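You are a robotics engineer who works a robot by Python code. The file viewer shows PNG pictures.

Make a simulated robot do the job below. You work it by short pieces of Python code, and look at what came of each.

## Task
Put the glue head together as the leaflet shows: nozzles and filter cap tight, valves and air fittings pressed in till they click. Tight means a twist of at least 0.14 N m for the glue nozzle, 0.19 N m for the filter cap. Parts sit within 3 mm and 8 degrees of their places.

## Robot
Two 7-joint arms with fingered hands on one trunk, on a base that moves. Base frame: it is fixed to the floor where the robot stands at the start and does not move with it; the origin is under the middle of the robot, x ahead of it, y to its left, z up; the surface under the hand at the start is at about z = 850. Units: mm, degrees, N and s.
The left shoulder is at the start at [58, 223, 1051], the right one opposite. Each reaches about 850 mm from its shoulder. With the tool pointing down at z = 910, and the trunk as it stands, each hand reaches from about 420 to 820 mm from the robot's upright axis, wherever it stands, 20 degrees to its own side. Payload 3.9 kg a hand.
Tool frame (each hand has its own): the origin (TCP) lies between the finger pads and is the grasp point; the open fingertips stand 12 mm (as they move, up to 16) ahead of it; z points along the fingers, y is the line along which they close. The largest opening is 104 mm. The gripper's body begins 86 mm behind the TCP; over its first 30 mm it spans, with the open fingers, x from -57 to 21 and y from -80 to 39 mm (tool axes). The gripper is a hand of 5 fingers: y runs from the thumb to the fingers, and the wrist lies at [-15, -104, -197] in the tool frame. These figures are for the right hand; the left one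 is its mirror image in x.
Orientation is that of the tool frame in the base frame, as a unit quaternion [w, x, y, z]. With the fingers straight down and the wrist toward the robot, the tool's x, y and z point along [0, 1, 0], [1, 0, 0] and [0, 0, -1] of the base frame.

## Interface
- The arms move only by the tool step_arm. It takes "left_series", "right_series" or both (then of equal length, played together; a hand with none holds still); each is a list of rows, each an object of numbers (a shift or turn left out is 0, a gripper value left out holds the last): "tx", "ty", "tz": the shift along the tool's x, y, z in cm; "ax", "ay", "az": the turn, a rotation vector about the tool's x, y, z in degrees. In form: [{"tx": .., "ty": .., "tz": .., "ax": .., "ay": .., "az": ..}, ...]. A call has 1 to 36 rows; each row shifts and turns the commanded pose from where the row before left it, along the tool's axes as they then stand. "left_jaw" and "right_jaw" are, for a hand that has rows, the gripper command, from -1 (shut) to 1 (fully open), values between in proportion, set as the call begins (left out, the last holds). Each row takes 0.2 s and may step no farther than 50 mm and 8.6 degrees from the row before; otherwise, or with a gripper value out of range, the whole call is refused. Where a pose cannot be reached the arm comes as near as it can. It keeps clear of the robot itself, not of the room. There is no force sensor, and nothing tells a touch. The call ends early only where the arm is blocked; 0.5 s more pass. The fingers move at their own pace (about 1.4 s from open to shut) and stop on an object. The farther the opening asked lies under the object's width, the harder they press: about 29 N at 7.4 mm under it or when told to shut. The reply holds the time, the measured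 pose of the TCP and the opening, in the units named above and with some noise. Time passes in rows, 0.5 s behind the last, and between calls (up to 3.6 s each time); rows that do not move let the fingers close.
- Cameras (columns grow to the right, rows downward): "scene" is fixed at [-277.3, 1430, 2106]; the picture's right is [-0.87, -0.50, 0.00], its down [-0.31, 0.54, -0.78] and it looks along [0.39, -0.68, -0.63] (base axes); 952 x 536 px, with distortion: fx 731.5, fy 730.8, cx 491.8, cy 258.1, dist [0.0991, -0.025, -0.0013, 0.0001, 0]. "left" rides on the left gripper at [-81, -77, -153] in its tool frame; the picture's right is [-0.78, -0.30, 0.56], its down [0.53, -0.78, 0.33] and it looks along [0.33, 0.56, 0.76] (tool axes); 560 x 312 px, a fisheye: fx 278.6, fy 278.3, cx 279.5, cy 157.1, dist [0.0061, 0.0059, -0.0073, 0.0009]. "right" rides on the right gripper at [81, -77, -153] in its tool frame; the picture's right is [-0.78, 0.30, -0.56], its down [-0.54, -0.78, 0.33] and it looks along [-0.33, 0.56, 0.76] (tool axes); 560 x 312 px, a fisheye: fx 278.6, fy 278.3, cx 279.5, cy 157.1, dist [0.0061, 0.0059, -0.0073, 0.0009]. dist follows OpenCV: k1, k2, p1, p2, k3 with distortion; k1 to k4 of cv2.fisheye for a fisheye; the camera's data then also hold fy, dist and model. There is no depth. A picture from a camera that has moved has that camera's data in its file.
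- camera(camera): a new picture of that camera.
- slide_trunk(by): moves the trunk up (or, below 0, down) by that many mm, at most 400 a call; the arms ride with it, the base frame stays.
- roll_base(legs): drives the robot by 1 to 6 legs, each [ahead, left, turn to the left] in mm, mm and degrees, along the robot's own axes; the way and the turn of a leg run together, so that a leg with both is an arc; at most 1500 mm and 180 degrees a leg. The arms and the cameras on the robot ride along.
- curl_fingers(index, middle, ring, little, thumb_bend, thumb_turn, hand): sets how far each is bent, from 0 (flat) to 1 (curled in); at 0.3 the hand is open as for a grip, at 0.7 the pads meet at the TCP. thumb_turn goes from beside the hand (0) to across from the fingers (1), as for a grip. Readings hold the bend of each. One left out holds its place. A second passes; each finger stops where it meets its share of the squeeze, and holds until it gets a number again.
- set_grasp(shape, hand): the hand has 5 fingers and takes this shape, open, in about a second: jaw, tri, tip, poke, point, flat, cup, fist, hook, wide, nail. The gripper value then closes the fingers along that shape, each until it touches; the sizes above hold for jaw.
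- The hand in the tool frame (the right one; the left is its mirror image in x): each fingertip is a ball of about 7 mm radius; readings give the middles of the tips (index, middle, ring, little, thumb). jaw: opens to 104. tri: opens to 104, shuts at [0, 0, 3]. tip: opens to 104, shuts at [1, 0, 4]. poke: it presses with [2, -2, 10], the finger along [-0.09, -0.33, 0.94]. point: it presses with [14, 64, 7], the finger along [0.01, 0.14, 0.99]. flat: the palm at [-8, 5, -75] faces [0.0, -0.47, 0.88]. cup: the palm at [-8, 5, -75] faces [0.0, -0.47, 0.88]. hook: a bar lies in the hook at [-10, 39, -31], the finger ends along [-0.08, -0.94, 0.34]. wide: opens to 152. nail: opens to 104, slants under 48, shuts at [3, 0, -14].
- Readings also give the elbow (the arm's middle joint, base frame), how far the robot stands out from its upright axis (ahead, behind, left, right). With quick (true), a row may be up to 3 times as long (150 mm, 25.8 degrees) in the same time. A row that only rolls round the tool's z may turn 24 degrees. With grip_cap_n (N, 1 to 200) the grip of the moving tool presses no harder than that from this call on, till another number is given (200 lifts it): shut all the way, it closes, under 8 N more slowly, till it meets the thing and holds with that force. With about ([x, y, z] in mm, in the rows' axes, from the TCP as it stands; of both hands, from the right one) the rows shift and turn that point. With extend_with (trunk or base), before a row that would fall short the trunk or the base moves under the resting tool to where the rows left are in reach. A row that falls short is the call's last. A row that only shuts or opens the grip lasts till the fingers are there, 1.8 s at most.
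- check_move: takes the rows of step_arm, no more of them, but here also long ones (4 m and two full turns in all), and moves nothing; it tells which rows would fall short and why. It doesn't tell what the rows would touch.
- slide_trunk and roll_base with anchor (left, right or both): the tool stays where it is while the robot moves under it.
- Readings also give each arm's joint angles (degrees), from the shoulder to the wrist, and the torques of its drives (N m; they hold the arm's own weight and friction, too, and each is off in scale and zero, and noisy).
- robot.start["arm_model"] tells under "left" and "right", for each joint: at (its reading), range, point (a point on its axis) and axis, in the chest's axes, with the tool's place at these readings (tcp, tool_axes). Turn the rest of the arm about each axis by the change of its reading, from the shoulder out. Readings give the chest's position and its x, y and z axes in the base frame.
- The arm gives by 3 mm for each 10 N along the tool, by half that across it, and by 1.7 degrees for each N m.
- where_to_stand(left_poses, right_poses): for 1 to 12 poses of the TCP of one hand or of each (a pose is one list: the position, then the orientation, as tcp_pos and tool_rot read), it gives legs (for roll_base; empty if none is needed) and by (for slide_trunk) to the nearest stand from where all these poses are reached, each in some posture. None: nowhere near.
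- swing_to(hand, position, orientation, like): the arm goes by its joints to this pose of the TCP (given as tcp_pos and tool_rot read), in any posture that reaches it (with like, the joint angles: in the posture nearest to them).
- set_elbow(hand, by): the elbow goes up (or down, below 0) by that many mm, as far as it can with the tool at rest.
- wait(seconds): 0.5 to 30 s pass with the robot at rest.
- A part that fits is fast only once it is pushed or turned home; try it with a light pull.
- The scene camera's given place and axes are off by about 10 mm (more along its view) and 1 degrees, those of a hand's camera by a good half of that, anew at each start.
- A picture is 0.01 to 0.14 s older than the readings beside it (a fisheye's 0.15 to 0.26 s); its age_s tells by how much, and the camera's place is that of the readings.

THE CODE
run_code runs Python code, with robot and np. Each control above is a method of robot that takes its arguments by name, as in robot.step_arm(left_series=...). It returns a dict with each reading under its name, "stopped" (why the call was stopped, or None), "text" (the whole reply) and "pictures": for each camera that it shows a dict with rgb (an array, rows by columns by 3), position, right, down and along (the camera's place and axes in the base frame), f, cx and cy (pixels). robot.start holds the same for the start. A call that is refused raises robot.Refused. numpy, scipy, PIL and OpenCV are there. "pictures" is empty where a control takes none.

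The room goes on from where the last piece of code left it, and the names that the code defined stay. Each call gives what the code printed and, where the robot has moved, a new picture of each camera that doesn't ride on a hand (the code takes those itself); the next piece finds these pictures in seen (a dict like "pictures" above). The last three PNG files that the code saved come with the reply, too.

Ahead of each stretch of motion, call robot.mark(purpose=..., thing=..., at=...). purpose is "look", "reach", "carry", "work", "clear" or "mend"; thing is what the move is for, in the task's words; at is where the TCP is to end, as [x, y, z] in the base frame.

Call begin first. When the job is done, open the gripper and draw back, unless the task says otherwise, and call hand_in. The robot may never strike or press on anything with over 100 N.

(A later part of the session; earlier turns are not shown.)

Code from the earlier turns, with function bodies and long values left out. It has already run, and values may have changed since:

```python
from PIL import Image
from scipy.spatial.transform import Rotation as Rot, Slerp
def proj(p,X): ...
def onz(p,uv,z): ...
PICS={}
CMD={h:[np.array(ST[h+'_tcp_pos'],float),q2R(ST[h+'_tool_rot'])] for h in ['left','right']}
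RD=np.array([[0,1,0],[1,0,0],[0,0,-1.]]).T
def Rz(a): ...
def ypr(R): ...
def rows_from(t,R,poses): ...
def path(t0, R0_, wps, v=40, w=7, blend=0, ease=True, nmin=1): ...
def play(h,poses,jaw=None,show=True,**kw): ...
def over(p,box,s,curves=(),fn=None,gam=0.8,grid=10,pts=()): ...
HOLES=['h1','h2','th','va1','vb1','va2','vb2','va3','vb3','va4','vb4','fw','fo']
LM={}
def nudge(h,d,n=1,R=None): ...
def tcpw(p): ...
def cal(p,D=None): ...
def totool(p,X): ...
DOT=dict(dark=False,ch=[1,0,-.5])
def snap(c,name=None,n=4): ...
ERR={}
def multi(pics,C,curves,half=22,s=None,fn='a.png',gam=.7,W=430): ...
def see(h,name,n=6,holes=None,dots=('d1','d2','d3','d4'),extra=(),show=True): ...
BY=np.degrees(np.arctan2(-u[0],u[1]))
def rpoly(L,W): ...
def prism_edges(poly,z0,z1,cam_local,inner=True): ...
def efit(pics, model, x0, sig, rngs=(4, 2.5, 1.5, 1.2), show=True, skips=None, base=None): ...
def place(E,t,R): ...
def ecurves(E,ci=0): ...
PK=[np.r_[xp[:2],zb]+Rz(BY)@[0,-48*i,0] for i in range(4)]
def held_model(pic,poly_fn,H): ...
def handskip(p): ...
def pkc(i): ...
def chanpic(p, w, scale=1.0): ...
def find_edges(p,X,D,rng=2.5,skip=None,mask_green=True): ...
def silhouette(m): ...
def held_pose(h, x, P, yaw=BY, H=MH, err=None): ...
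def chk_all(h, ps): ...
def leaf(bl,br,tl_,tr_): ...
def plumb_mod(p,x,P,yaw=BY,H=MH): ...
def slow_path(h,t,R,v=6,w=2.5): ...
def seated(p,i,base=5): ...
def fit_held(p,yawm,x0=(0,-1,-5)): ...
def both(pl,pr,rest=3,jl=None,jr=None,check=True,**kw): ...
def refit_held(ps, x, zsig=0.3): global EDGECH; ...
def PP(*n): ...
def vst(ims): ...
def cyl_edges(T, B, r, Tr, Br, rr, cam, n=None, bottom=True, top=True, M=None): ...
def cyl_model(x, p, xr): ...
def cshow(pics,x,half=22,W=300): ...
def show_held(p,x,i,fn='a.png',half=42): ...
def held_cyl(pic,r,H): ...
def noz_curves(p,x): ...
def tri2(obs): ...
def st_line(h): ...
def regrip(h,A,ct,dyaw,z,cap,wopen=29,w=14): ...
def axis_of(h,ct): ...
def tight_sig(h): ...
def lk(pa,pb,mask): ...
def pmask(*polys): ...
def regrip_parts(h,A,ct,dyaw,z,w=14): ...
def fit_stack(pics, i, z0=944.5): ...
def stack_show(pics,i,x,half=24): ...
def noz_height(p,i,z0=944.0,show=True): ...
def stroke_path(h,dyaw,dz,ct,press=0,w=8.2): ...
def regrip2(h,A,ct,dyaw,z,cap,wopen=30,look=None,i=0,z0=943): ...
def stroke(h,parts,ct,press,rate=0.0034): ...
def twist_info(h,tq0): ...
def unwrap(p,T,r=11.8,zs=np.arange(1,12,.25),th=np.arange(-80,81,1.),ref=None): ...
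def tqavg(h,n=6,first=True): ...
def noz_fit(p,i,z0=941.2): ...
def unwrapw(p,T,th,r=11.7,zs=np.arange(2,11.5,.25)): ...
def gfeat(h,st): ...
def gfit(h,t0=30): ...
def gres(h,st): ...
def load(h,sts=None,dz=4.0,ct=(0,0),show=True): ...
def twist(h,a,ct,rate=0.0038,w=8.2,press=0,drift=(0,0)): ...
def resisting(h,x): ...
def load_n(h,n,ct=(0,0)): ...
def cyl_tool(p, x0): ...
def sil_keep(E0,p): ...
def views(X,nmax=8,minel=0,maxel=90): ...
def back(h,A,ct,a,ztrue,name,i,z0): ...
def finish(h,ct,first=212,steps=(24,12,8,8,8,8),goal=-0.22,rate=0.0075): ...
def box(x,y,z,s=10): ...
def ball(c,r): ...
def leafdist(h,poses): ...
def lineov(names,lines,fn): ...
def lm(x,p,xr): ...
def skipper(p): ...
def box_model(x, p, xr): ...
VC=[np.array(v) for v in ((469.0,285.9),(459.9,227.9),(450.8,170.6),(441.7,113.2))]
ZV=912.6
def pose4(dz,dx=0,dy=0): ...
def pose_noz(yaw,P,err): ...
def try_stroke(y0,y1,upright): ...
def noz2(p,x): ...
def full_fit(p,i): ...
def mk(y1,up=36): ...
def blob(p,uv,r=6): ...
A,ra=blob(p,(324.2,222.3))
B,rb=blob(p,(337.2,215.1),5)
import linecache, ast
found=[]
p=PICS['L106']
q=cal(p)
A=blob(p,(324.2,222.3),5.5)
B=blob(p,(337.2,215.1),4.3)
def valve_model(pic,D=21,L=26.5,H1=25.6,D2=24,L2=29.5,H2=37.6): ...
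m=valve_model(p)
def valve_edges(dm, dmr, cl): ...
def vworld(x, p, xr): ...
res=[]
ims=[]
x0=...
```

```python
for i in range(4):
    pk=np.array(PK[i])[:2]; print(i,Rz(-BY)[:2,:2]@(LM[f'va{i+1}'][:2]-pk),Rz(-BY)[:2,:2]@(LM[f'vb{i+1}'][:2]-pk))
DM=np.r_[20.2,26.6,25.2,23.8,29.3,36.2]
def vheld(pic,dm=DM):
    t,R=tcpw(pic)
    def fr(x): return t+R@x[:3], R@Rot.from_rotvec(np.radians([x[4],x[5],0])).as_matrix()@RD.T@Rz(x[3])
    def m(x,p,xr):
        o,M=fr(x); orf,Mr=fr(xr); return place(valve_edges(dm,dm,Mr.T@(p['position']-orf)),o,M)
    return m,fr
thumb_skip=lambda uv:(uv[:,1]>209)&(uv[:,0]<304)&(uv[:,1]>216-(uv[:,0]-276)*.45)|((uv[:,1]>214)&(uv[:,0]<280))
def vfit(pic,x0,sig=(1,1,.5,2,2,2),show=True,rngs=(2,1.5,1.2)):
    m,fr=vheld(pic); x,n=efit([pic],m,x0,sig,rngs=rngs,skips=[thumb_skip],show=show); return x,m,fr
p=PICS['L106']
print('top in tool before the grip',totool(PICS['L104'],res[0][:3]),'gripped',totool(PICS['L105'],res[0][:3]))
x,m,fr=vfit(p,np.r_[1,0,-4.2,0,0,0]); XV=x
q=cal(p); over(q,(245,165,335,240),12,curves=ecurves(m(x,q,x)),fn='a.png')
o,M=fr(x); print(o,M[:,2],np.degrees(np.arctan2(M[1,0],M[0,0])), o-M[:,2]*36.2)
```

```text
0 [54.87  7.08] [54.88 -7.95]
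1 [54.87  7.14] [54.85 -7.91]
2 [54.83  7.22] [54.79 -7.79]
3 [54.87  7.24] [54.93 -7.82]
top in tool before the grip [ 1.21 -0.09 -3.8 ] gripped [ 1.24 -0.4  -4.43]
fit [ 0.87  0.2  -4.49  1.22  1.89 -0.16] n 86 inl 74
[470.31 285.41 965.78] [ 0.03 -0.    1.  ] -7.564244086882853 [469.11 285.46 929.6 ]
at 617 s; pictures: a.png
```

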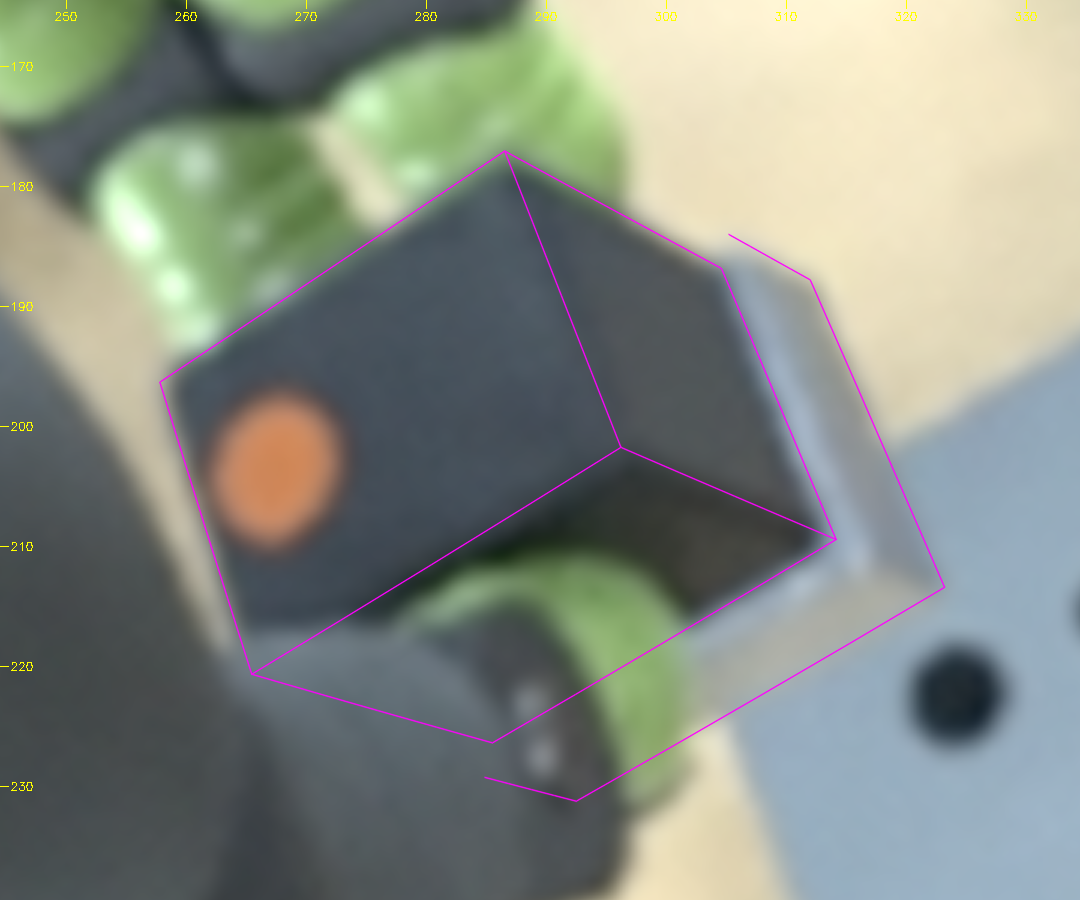

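```python
s=snap('scene','S25',n=8); qs=cal(s); uv=proj(qs,o-M[:,2]*30)[0]
E=place(valve_edges(DM,DM,M.T@(qs['position']-o)),o,M)
pins=[(np.array([o+M@np.array([0,y,-36.2-z]) for z in (0,5,10,15)]),1) for y in (7,-8)]
a=over(qs,(uv[0]-18,uv[1]-18,uv[0]+18,uv[1]+18),16,curves=ecurves(E)+pins); b=over(qs,(uv[0]-18,uv[1]-18,uv[0]+18,uv[1]+18),16)
Image.fromarray(np.hstack([a,b])).save('a.png')
```

```text
at 617 s; pictures: a.png
```

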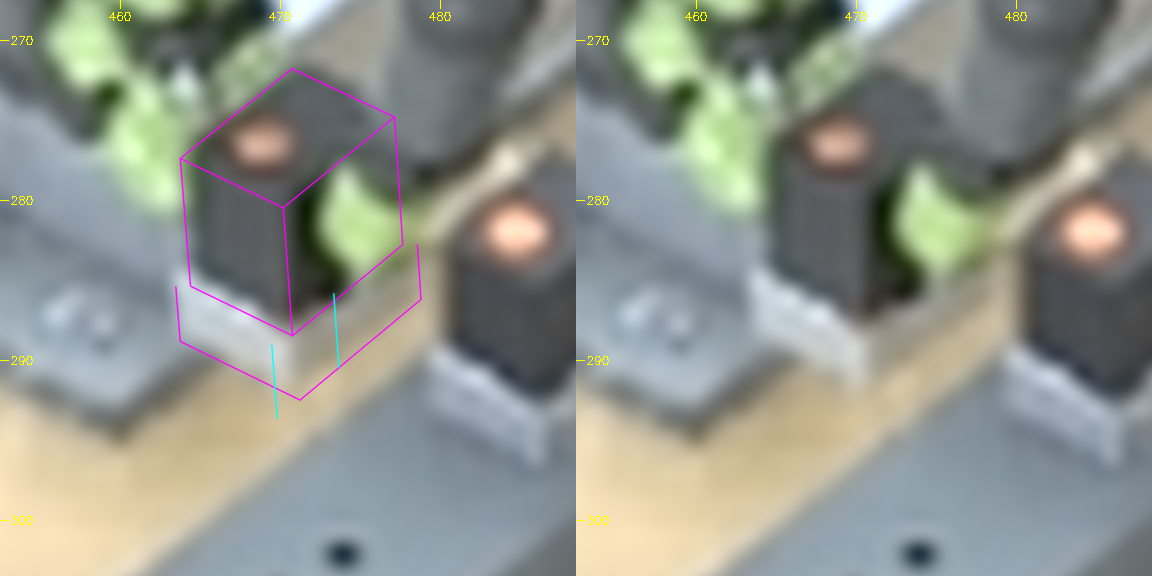

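```python
ZB=903.4
def vseat(i): 
    a,b=LM[f'va{i+1}'],LM[f'vb{i+1}']; u=(a-b)/np.linalg.norm(a-b); return 0.5*(a+b)+0.8*u
def vpose(x,i,gap,err=None): return held_pose('left',x,vseat(i)+[0,0,gap],yaw=BY,H=DM[5],err=err)
def vcarry_path(x,i,gap=16,zc=982,start=None,via=()):
    c,C=start or CMD['left']; e=ERR['left']; xx=x.copy(); xx[3:]*=.7
    t,R=vpose(xx,i,gap); R=Rz(-.8)@R
    d=(t-c)*[1,1,0]; u=d/np.linalg.norm(d); z=zc-e[2]
    wps=[(np.r_[c[:2],z]+u*min(25,max(0,z-c[2])),C)]+list(via)+[(np.r_[t[:2],z],R),(t,R)]
    return path(c,C,wps,v=32,w=7,blend=1.2)
ps=vcarry_path(XV,0)
for t,R in ps: print((t+ERR['left']).round(0),ypr(R).round(1))
low=[(ps[-1][0]-[0,0,25],ps[-1][1])]
print(robot.check_move(left_series=rows_from(*CMD['left'],ps+low))['text'])
print(leafdist('left',ps+low))
for i in range(1,4): print(i,leafdist('left',[vpose(XV,i,0),vpose(XV,i,45)]))
```

```text
[476. 275. 973.] [-9.7 -0.   0. ]
[490. 252. 982.] [-9.8  0.1  0. ]
[507. 226. 982.] [-10.    0.3   0. ]
[523. 200. 982.] [-10.1   0.5   0. ]
[539. 174. 982.] [-10.2   0.7   0.1]
[555. 149. 982.] [-10.4   0.9   0.1]
[571. 123. 982.] [-10.5   1.1   0.1]
[586.  99. 980.] [-10.7   1.3   0.1]
[589.  93. 962.] [-10.7   1.3   0.1]
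[589.  93. 951.] [-10.7   1.3   0.1]
every row is in reach
left fingertips at the last pose, as now bent (base frame): [[606.0, 86.0, 922.0], [609.0, 103.0, 922.0], [591.0, 123.0, 992.0], [591.0, 135.0, 997.0], [577.0, 100.0, 923.0]]
{'fingers': (67.3, 10, 0), 'body': (98.9, 10, 0), 'wrist': (205.7, 10, 0), 'cam': (230.9, 10, 0)}
1 {'fingers': (71.9, 0, 0), 'body': (104.3, 0, 0), 'wrist': (211.0, 0, 0), 'cam': (238.3, 0, 0)}
2 {'fingers': (71.9, 0, 0), 'body': (104.3, 0, 0), 'wrist': (210.9, 0, 0), 'cam': (238.8, 0, 1)}
3 {'fingers': (78.1, 0, 0), 'body': (104.1, 0, 0), 'wrist': (213.9, 0, 0), 'cam': (234.3, 0, 1)}
at 617 s; pictures: scene
```

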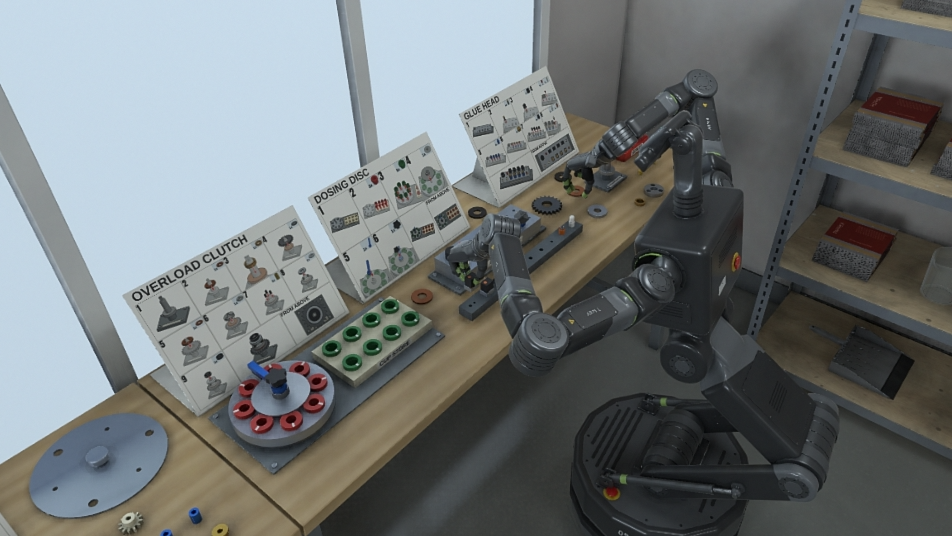

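```python
robot.mark(purpose='carry',thing='first black valve',at=[589,93,935])
play('left',ps+[ps[-1]]*3)
def vlook(name,i,x0,holes,sig=(1,1,.3,2,2,2),fn='a.png',show=True):
    p=see('left',name,holes=holes); x,m,fr=vfit(p,x0,sig); o,M=fr(x); b=o-M[:,2]*DM[5]; tip=b-M[:,2]*7
    print('bottom-seat',Rz(-BY)@(b-vseat(i)),'tip',(Rz(-BY)@(tip-vseat(i)))[:2],'yaw',np.degrees(np.arctan2(M[1,0],M[0,0]))-BY,'tilt',np.degrees(Rz(-BY)@M[:,2])[:2])
    q=cal(p); S=vseat(i); seat=np.array([S+Rz(BY)@np.r_[v,0] for v in np.vstack([rpoly(*DM[3:5]),rpoly(*DM[3:5])[:1]])])
    if fn: over(q,(240,160,360,250),9,curves=ecurves(m(x,q,x))+[(seat,1)],fn=fn)
    return p,x
p,XV=vlook('L107',0,XV,HOLES[3:])
over(cal(p),(0,0,560,312),2,fn='b.png',grid=40); load('left')
```

```text
[619.9] left tcp [593.5  96.8 950.2] ypr [-9.82  1.61  0.14] err [-2.12  0.08  9.31] rerr [-0.03 -0.29  0.87] w 17.6 stopped None
    q [121.0, 33.6, -100.9, 97.2, 75.0, -66.5, 59.1] tq [15.45, 0.0, 7.17, -1.91, -0.58, 0.45, -0.03]
L107 lm ['va2', 'vb2', 'va3', 'vb3', 'va4', 'vb4', 'fw', 'fo'] PE [ 0.68 -1.08 -1.65 -0.01  0.    0.03] tcp [592.78  94.64 950.84] ERR [-2.84 -2.09  9.95]
fit [ 0.77  0.13 -4.62  1.2   2.43  0.1 ] n 85 inl 69
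bottom-seat [ 2.48  1.72 15.88] tip [2.37 1.75] yaw 0.4337800726719614 tilt [ 0.89 -0.22]
   t 619.9 yaw -10 F_tool [-0.1  0.1 -0.2] Mz -0.027 +- 0.056 thumb [-0.1, -16.3, 3.3]
at 620 s; pictures: scene, a.png, b.png
```

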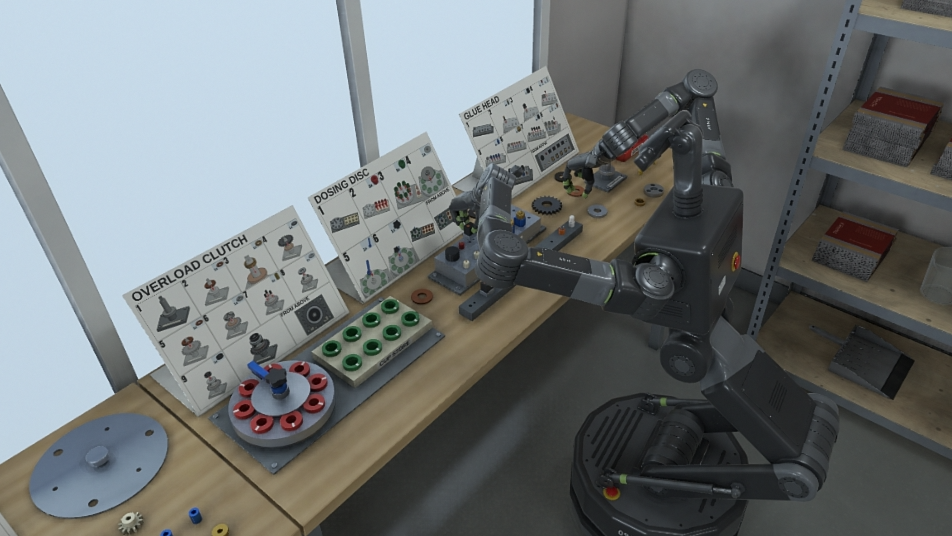

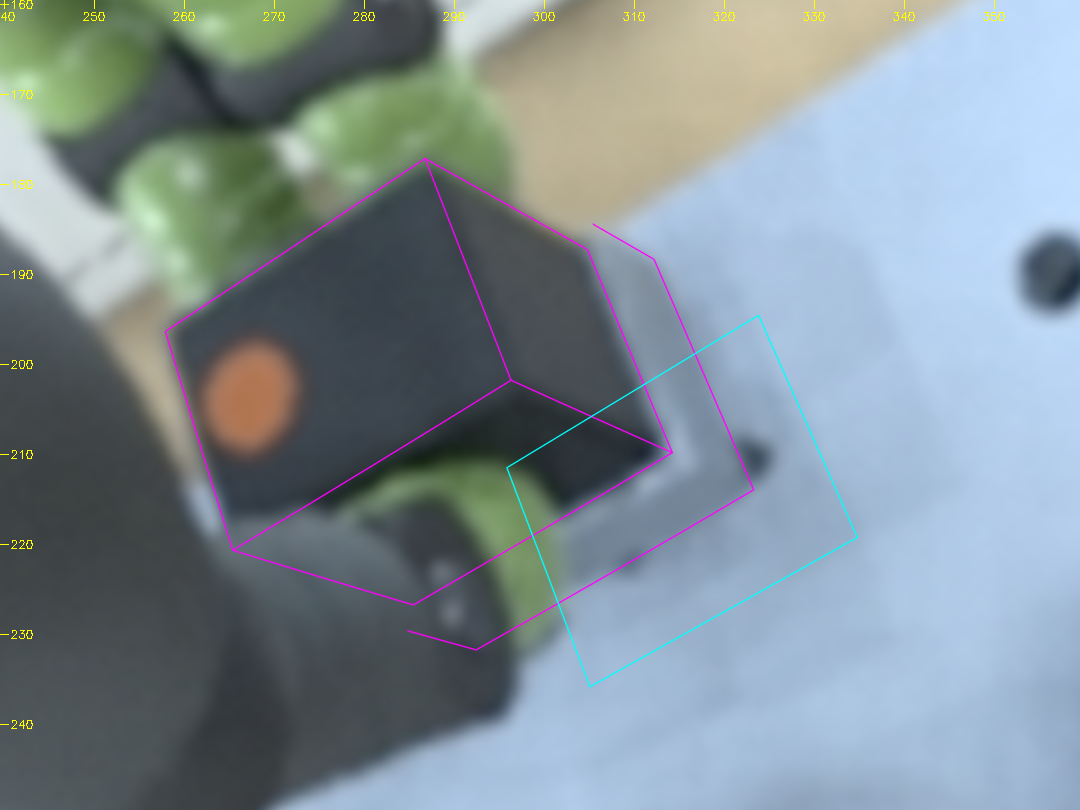

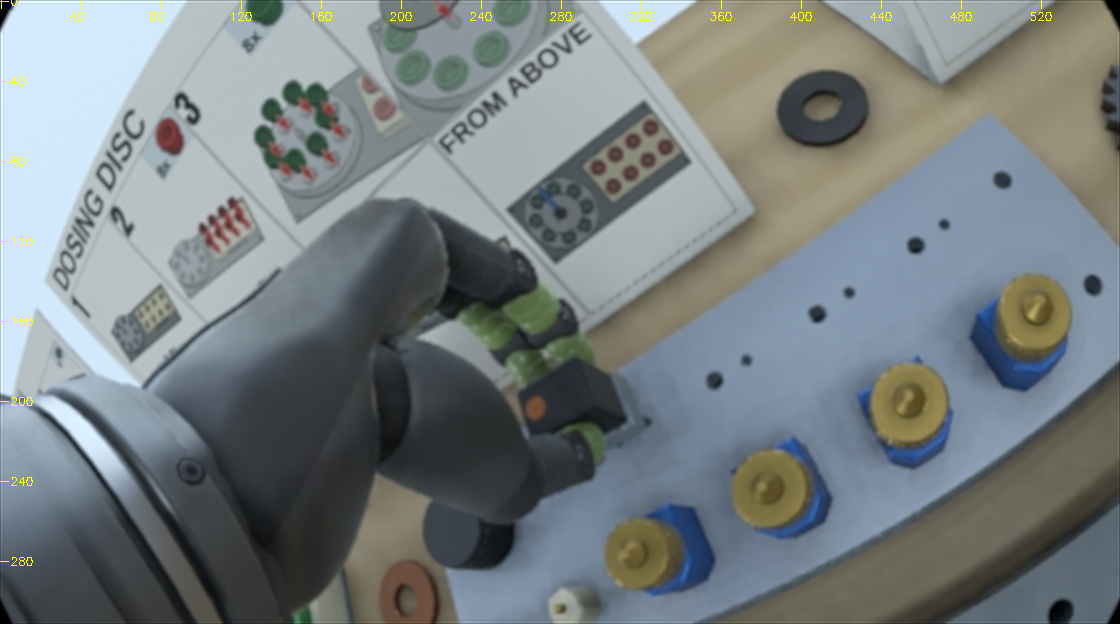

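```python
p4=PICS['L104']; t4,R4=tcpw(p4)
xr=np.r_[totool(p4,res[0][:3]),res[0][3]-ypr(R4)[0],0,0]; print(xr)
ims=[]
for n in ('L104','L105','L106','L107'):
    pp=PICS[n]; m,fr=vheld(pp); q=cal(pp)
    ims.append(over(q,(252,172,328,236),8,curves=ecurves(m(xr,q,xr)),gam=.55))
Image.fromarray(vst([np.hstack(ims[:2]),np.hstack(ims[2:])])).save('a.png')
ims=[over(cal(PICS[n]),(252,172,328,236),8,gam=.55) for n in ('L104','L105','L106','L107')]
Image.fromarray(vst([np.hstack(ims[:2]),np.hstack(ims[2:])])).save('b.png')
for n in ('L104','L105','L106','L107'): print(n,blob(PICS[n],(267.5,203.7),8,False,DOT.get('ch')))
print(DOT)
```

```text
[ 1.21 -0.09 -3.8  -0.06  0.    0.  ]
L104 [267.74 204.33]
L105 [266.58 202.95]
L106 [267.18 203.72]
L107 [267.03 203.73]
{'dark': False, 'ch': [1, 0, -0.5]}
at 620 s; pictures: a.png, b.png
```

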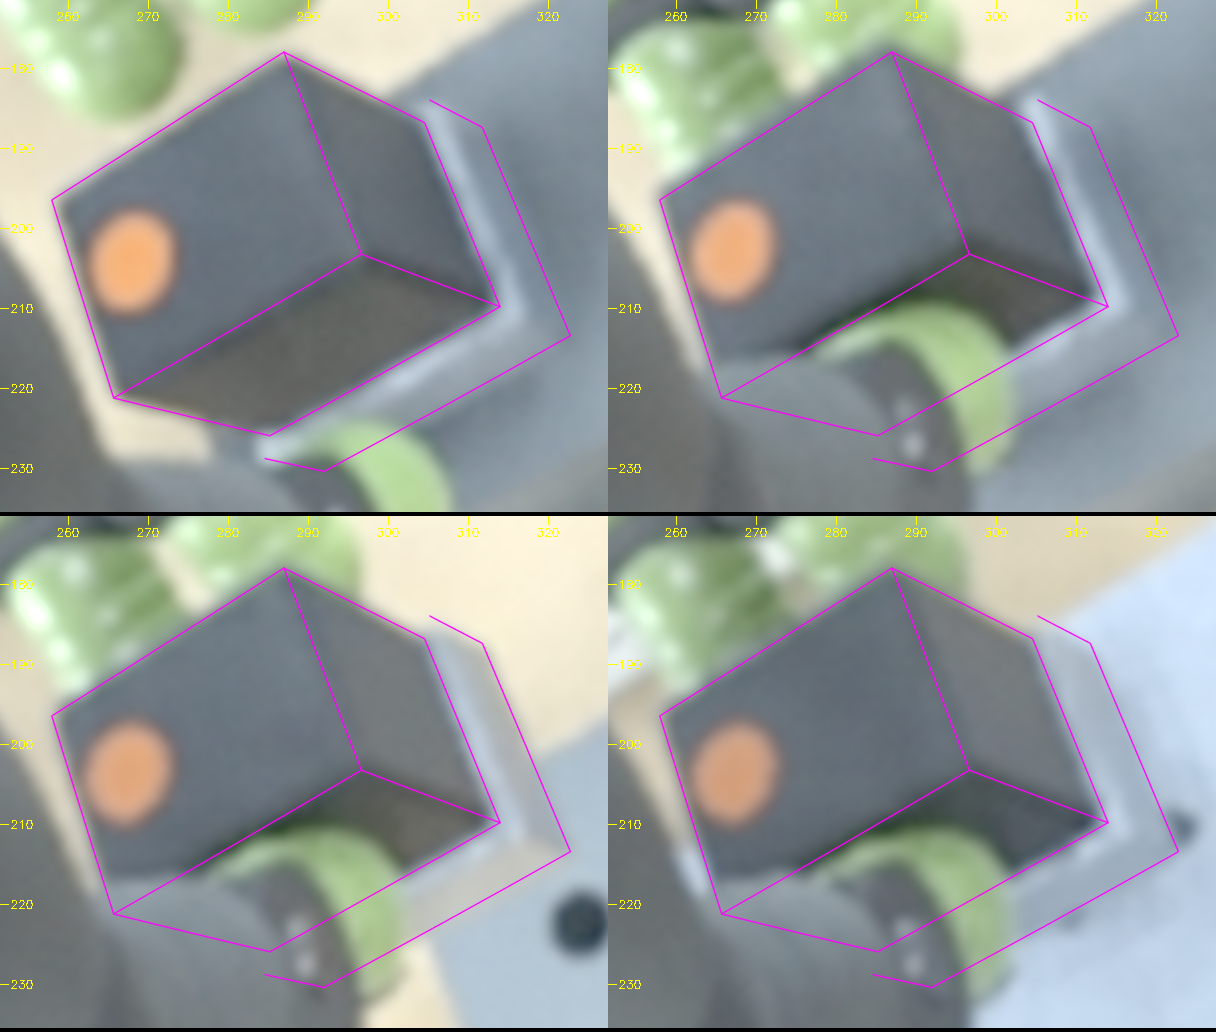

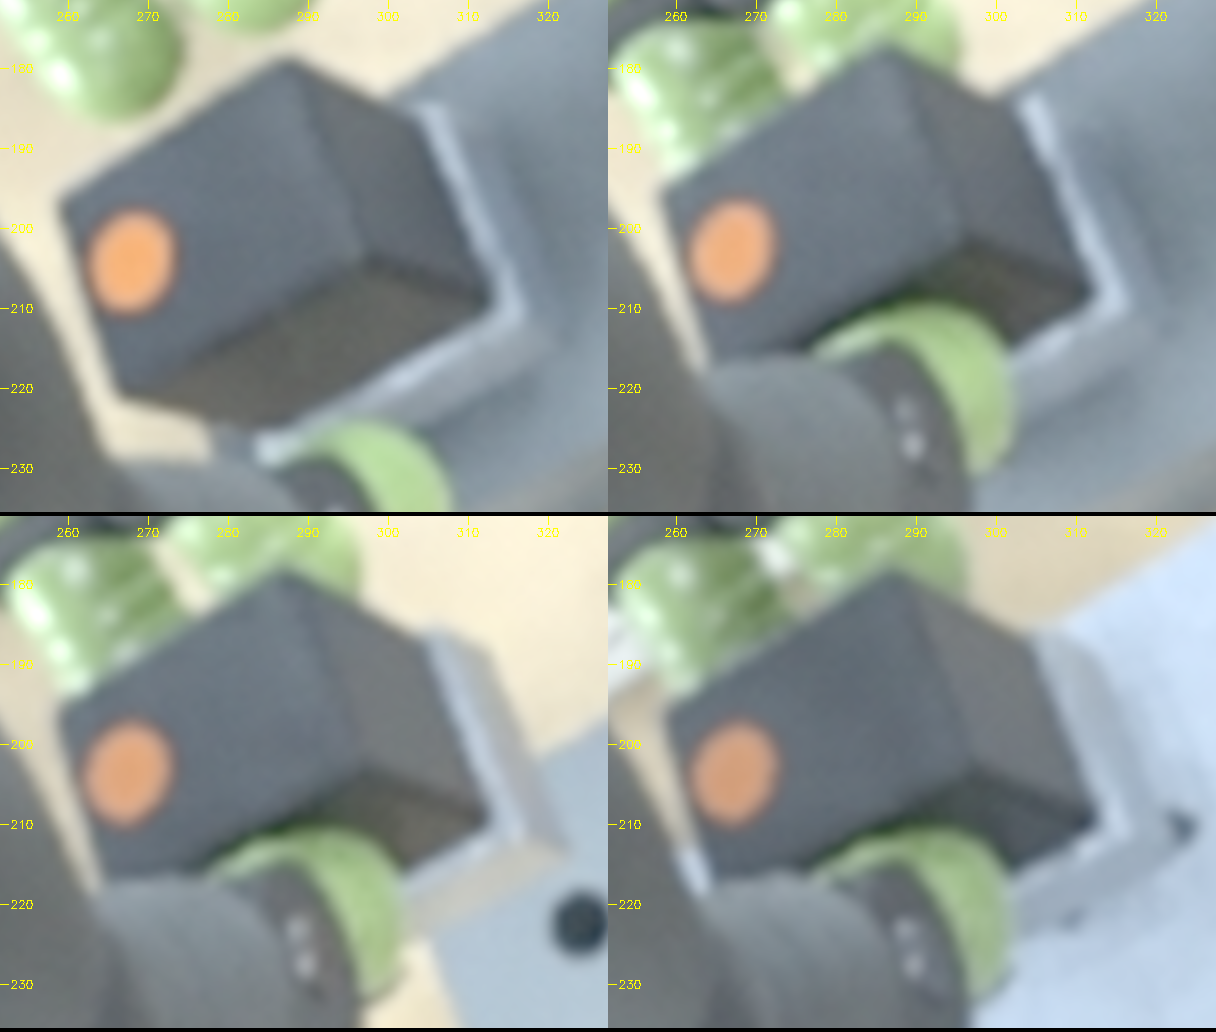

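```python
p=PICS['L107']; q=cal(p); print('vb1',proj(q,LM['vb1']),'va1',proj(q,LM['va1']))
XV=np.r_[1.15,0.3,-4.0,0.5,1.4,0]
def vrel(p,x,i,gap,d=(0,0)):
    # commanded pose by a relative correction from picture p
    t,R=tcpw(p); c,C=p['cmd']; t1,R1=held_pose('left',x,vseat(i)+Rz(BY)@np.r_[d[0],d[1],gap],yaw=BY,H=DM[5],err=np.zeros(3))
    return c+(t1-t),R1@R.T@C
t1,R1=vrel(p,XV,0,11); print(t1-CMD['left'][0],ypr(R1),ypr(CMD['left'][1]))
c,C=CMD['left']; ps=[(np.r_[t1[:2],c[2]-2.5],R1),(t1,R1)]
play('left',ps+[ps[-1]]*2)
p,x=vlook('L108',0,XV,HOLES[5:],sig=(.5,.5,.1,.5,.5,.5)); m,fr=vheld(p); o,M=fr(XV); print('by XV',Rz(-BY)@(o-M[:,2]*DM[5]-vseat(0))); load('left')
```

```text
vb1 [[322.77 210.42]] va1 [[307.95 219.07]]
[-3.51 -1.44 -4.26] [-10.41   1.18   0.  ] [-10.69   1.32   0.11]
[620.7] left tcp [589.2  95.7 945.5] ypr [-9.82  1.6   0.3 ] err [-2.91  0.41  8.87] rerr [ 0.22 -0.47  0.6 ] w 17.6 stopped None
    q [120.7, 33.8, -101.0, 98.3, 74.3, -66.5, 60.1] tq [15.75, -0.01, 7.08, -2.1, -0.55, 0.39, 0.0]
L108 lm ['va2', 'vb2', 'va3', 'vb3', 'va4', 'vb4', 'fw', 'fo'] PE [ 1.28 -0.29 -0.73 -0.02  0.    0.04] tcp [589.36  95.1  947.12] ERR [-2.75 -0.18 10.5 ]
fit [ 1.11  0.35 -4.02  0.73  1.83  0.01] n 80 inl 66
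bottom-seat [-0.29  1.91 11.57] tip [-0.31  1.93] yaw -0.02332609865027102 tilt [ 0.18 -0.11]
by XV [-0.07  1.95 11.55]
   t 620.7 yaw -10 F_tool [-0.  -0.2 -0.5] Mz 0.02 +- 0.056 thumb [-0.1, -16.3, 3.3]
at 621 s; pictures: scene, a.png
```

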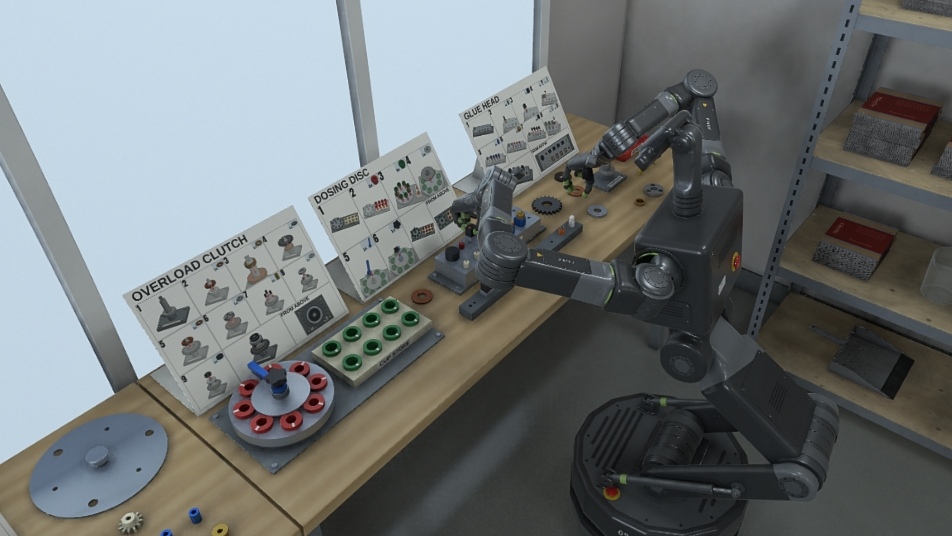

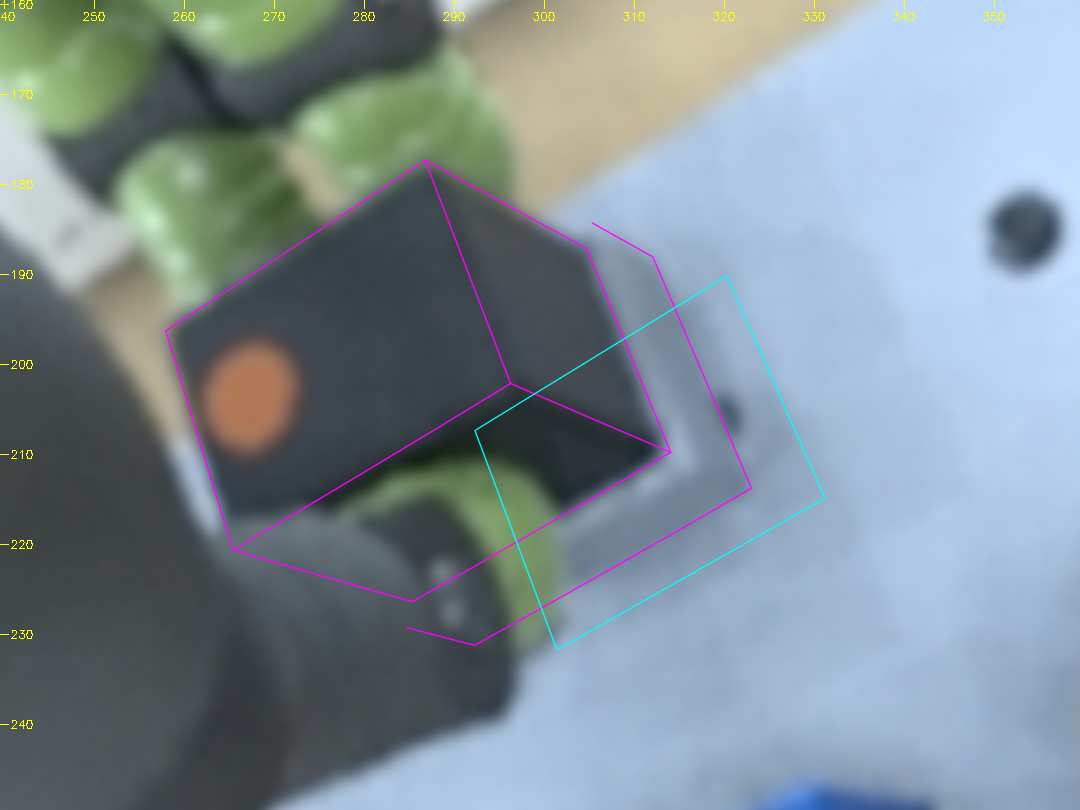

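```python
t1,R1=vrel(p,XV,0,9.5); c,C=CMD['left']; print(t1-c)
ps=[(np.r_[t1[:2],c[2]-.5],C),(t1,C)]
play('left',ps+[ps[-1]]*2)
def vchk(name,i,holes):
    p,x=vlook(name,i,XV,holes,sig=(.7,.7,.7,.7,.7,.7)); m,fr=vheld(p); o,M=fr(XV); print('by XV',Rz(-BY)@(o-M[:,2]*DM[5]-vseat(i)),'dot',blob(p,(267.5,203.7),8,False,DOT['ch'])); load('left'); return p
p=vchk('L109',0,HOLES[5:])
```

```text
[-0.08 -1.91 -2.04]
[621.8] left tcp [589.9  94.2 944.1] ypr [-9.82  1.6   0.3 ] err [-2.13  0.82  9.51] rerr [ 0.22 -0.47  0.6 ] w 17.6 stopped None
    q [120.4, 33.5, -101.0, 98.2, 74.0, -66.5, 60.4] tq [15.57, -0.27, 6.97, -2.18, -0.58, 0.34, -0.02]
L109 lm ['va2', 'vb2', 'va3', 'vb3', 'va4', 'vb4', 'fw', 'fo'] PE [ 1.65  0.42  0.01 -0.01  0.    0.  ] tcp [589.51  92.79 944.5 ] ERR [-2.52 -0.59  9.91]
fit [ 0.78 -0.02 -4.67  1.14  1.91  0.  ] n 81 inl 69
bottom-seat [-0.22 -0.69  9.58] tip [-0.25 -0.68] yaw 0.34186283795643924 tilt [ 0.25 -0.07]
by XV [ 0.44 -0.33  8.92] dot [267.02 203.72]
   t 621.8 yaw -10 F_tool [ 0.1  0.  -0.1] Mz 0.005 +- 0.056 thumb [0.2, -16.4, 3.2]
at 622 s; pictures: scene, a.png
```

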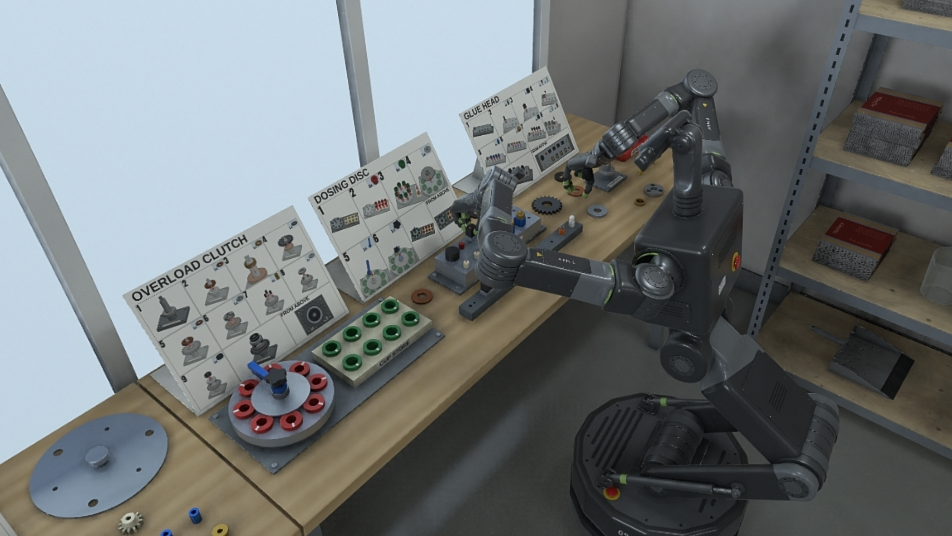

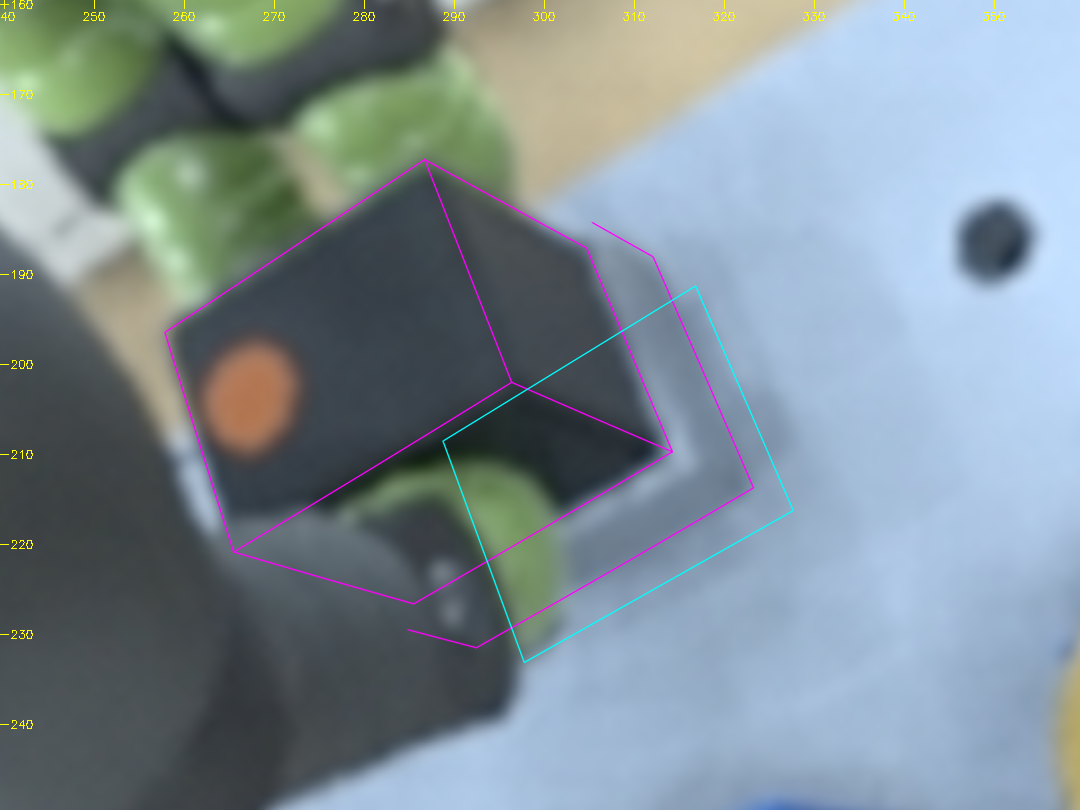

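```python
play('left',nudge('left',[-.2,0.1,-6],3)+[(CMD['left'][0]+[-.2,.1,-6],CMD['left'][1])]*2,show=False)
p=vchk('L110',0,HOLES[5:]); st_line('left')
```

```text
L110 lm ['va2', 'vb2', 'va3', 'vb3', 'va4', 'vb4', 'fw', 'fo'] PE [-0.04  0.15 -2.14 -0.01  0.    0.04] tcp [589.1  92.6 940.9] ERR [-2.73 -0.88 12.32]
fit [ 1.22  0.18 -4.64  1.65  1.62  0.19] n 75 inl 69
bottom-seat [-0.17 -0.42  5.95] tip [-0.15 -0.4 ] yaw 0.919576265177044 tilt [-0.12 -0.2 ]
by XV [ 0.11 -0.62  5.32] dot [266.85 204.43]
   t 623.0 yaw -10 F_tool [ 0.1 -1.1  3.6] Mz -0.085 +- 0.056 thumb [0.2, -16.4, 3.2]
[623.0] yaw -10 lag 0.60 err [-2.1 -0.8 13.4] w 17.7 tips [[-8.9, 15.2, 3.6], [9.7, 15.5, 3.0], [0.2, -16.4, 3.2]] tq [13.23, -1.1, 5.71, -1.65, -0.12, 0.04, -0.14] None
at 623 s; pictures: scene, a.png
```

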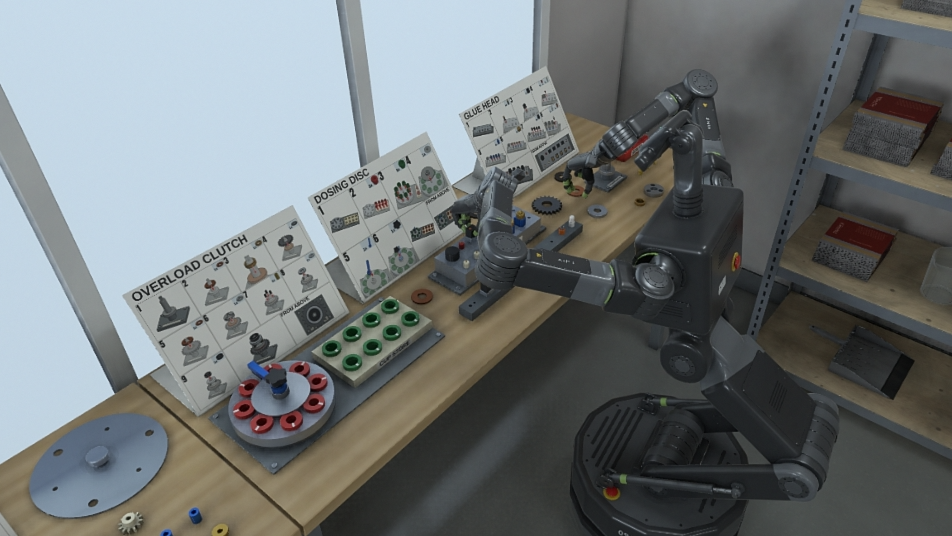

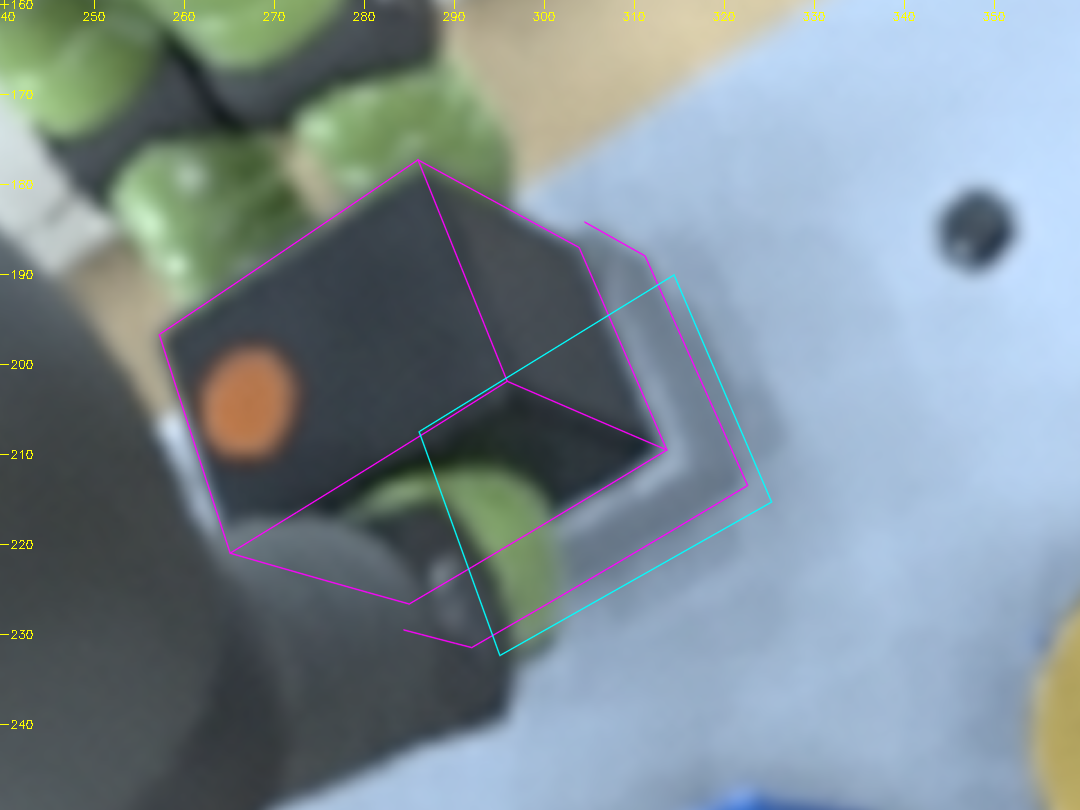

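```python
def dotw(p,zt=-5.9):
    q=cal(p); uv=blob(p,(267.5,203.7),8,False,DOT['ch']); t,R=tcpw(p); return onz(q,uv,(t+R@[8,0,zt])[2])[0]
for n in ('L107','L108','L109','L110'): print(n,Rz(-BY)@(dotw(PICS[n])-LM['va1']))
print('L104',dotw(PICS['L104']),LM['d1'])
B3=lambda d:Rz(BY)@np.array(d,float)
ps=nudge('left',B3([0,1.6,-.3]),2); play('left',ps+[ps[-1]]*1,show=False)
p=vchk('L111',0,HOLES[5:]); st_line('left'); print(Rz(-BY)@(dotw(p)-LM['va1']))
```

```text
L107 [ 2.92  2.06 53.37]
L108 [-0.53  1.99 49.65]
L109 [-0.03 -0.26 47.02]
L110 [-0.83 -0.21 43.41]
L104 [469.83 292.28 913.46] [470.15 292.74 912.99]
L111 lm ['va2', 'vb2', 'va3', 'vb3', 'va4', 'vb4', 'fw', 'fo'] PE [ 0.59 -1.31 -0.52 -0.04  0.    0.05] tcp [589.71  93.05 940.83] ERR [-2.37 -2.01 12.55]
fit [ 0.94 -0.28 -4.99  1.64  1.4  -0.14] n 79 inl 66
bottom-seat [-0.02 -0.36  6.23] tip [ 0.01 -0.37] yaw 0.9154780631232384 tilt [-0.25  0.13]
by XV [ 0.6  -0.07  5.25] dot [266.93 204.41]
   t 623.7 yaw -10 F_tool [ 1.  -0.5  3.9] Mz -0.133 +- 0.056 thumb [0.2, -16.4, 3.2]
[623.7] yaw -10 lag 0.59 err [-2.6 -1.  12.6] w 17.7 tips [[-8.9, 15.2, 3.6], [9.7, 15.5, 3.0], [0.2, -16.4, 3.2]] tq [13.29, 0.4, 5.21, -1.53, -0.32, -0.03, -0.2] None
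[-0.31  0.27 43.34]
at 624 s; pictures: scene, a.png
```

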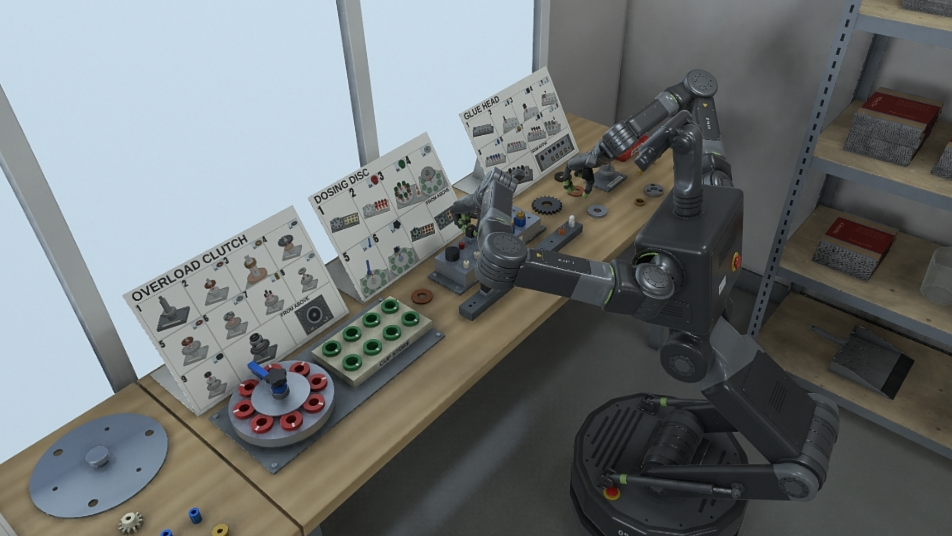

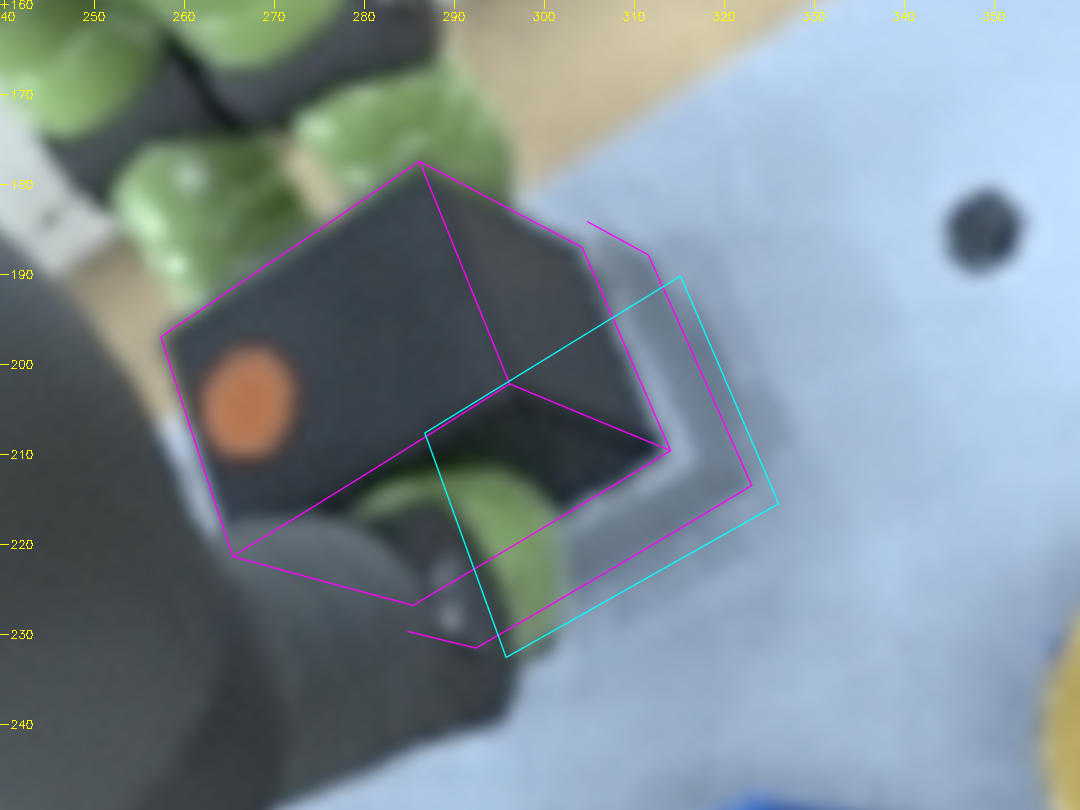

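```python
robot.mark(purpose='work',thing='first black valve',at=[589,93,935])
ps=nudge('left',B3([0,-.5,-4]),2); play('left',ps+[ps[-1]]*2,show=False)
p=vchk('L112',0,HOLES[5:]); st_line('left'); print(Rz(-BY)@(dotw(p)-LM['va1']))
```

```text
L112 lm ['va2', 'vb2', 'va3', 'vb3', 'va4', 'vb4', 'fw', 'fo'] PE [ 1.02 -0.56 -0.62 -0.04  0.01  0.08] tcp [589.4   92.88 938.99] ERR [-2.6  -1.68 14.7 ]
fit [ 1.07  0.   -5.08  2.03  1.89  0.19] n 78 inl 68
bottom-seat [-0.17 -0.3   4.48] tip [-0.16 -0.29] yaw 1.2857382831426944 tilt [-0.05 -0.09]
by XV [ 0.48 -0.35  3.41] dot [266.67 204.29]
   t 624.6 yaw -10 F_tool [ 0.3 -1.2  7.6] Mz -0.075 +- 0.056 thumb [0.2, -16.4, 3.2]
[624.6] yaw -10 lag 0.59 err [-3.1 -1.1 15.1] w 17.9 tips [[-8.9, 15.2, 3.6], [9.7, 15.5, 3.0], [0.2, -16.4, 3.2]] tq [11.07, -1.13, 4.04, -1.2, 0.17, -0.28, -0.18] None
[-0.42  0.23 41.48]
at 625 s; pictures: scene, a.png
```

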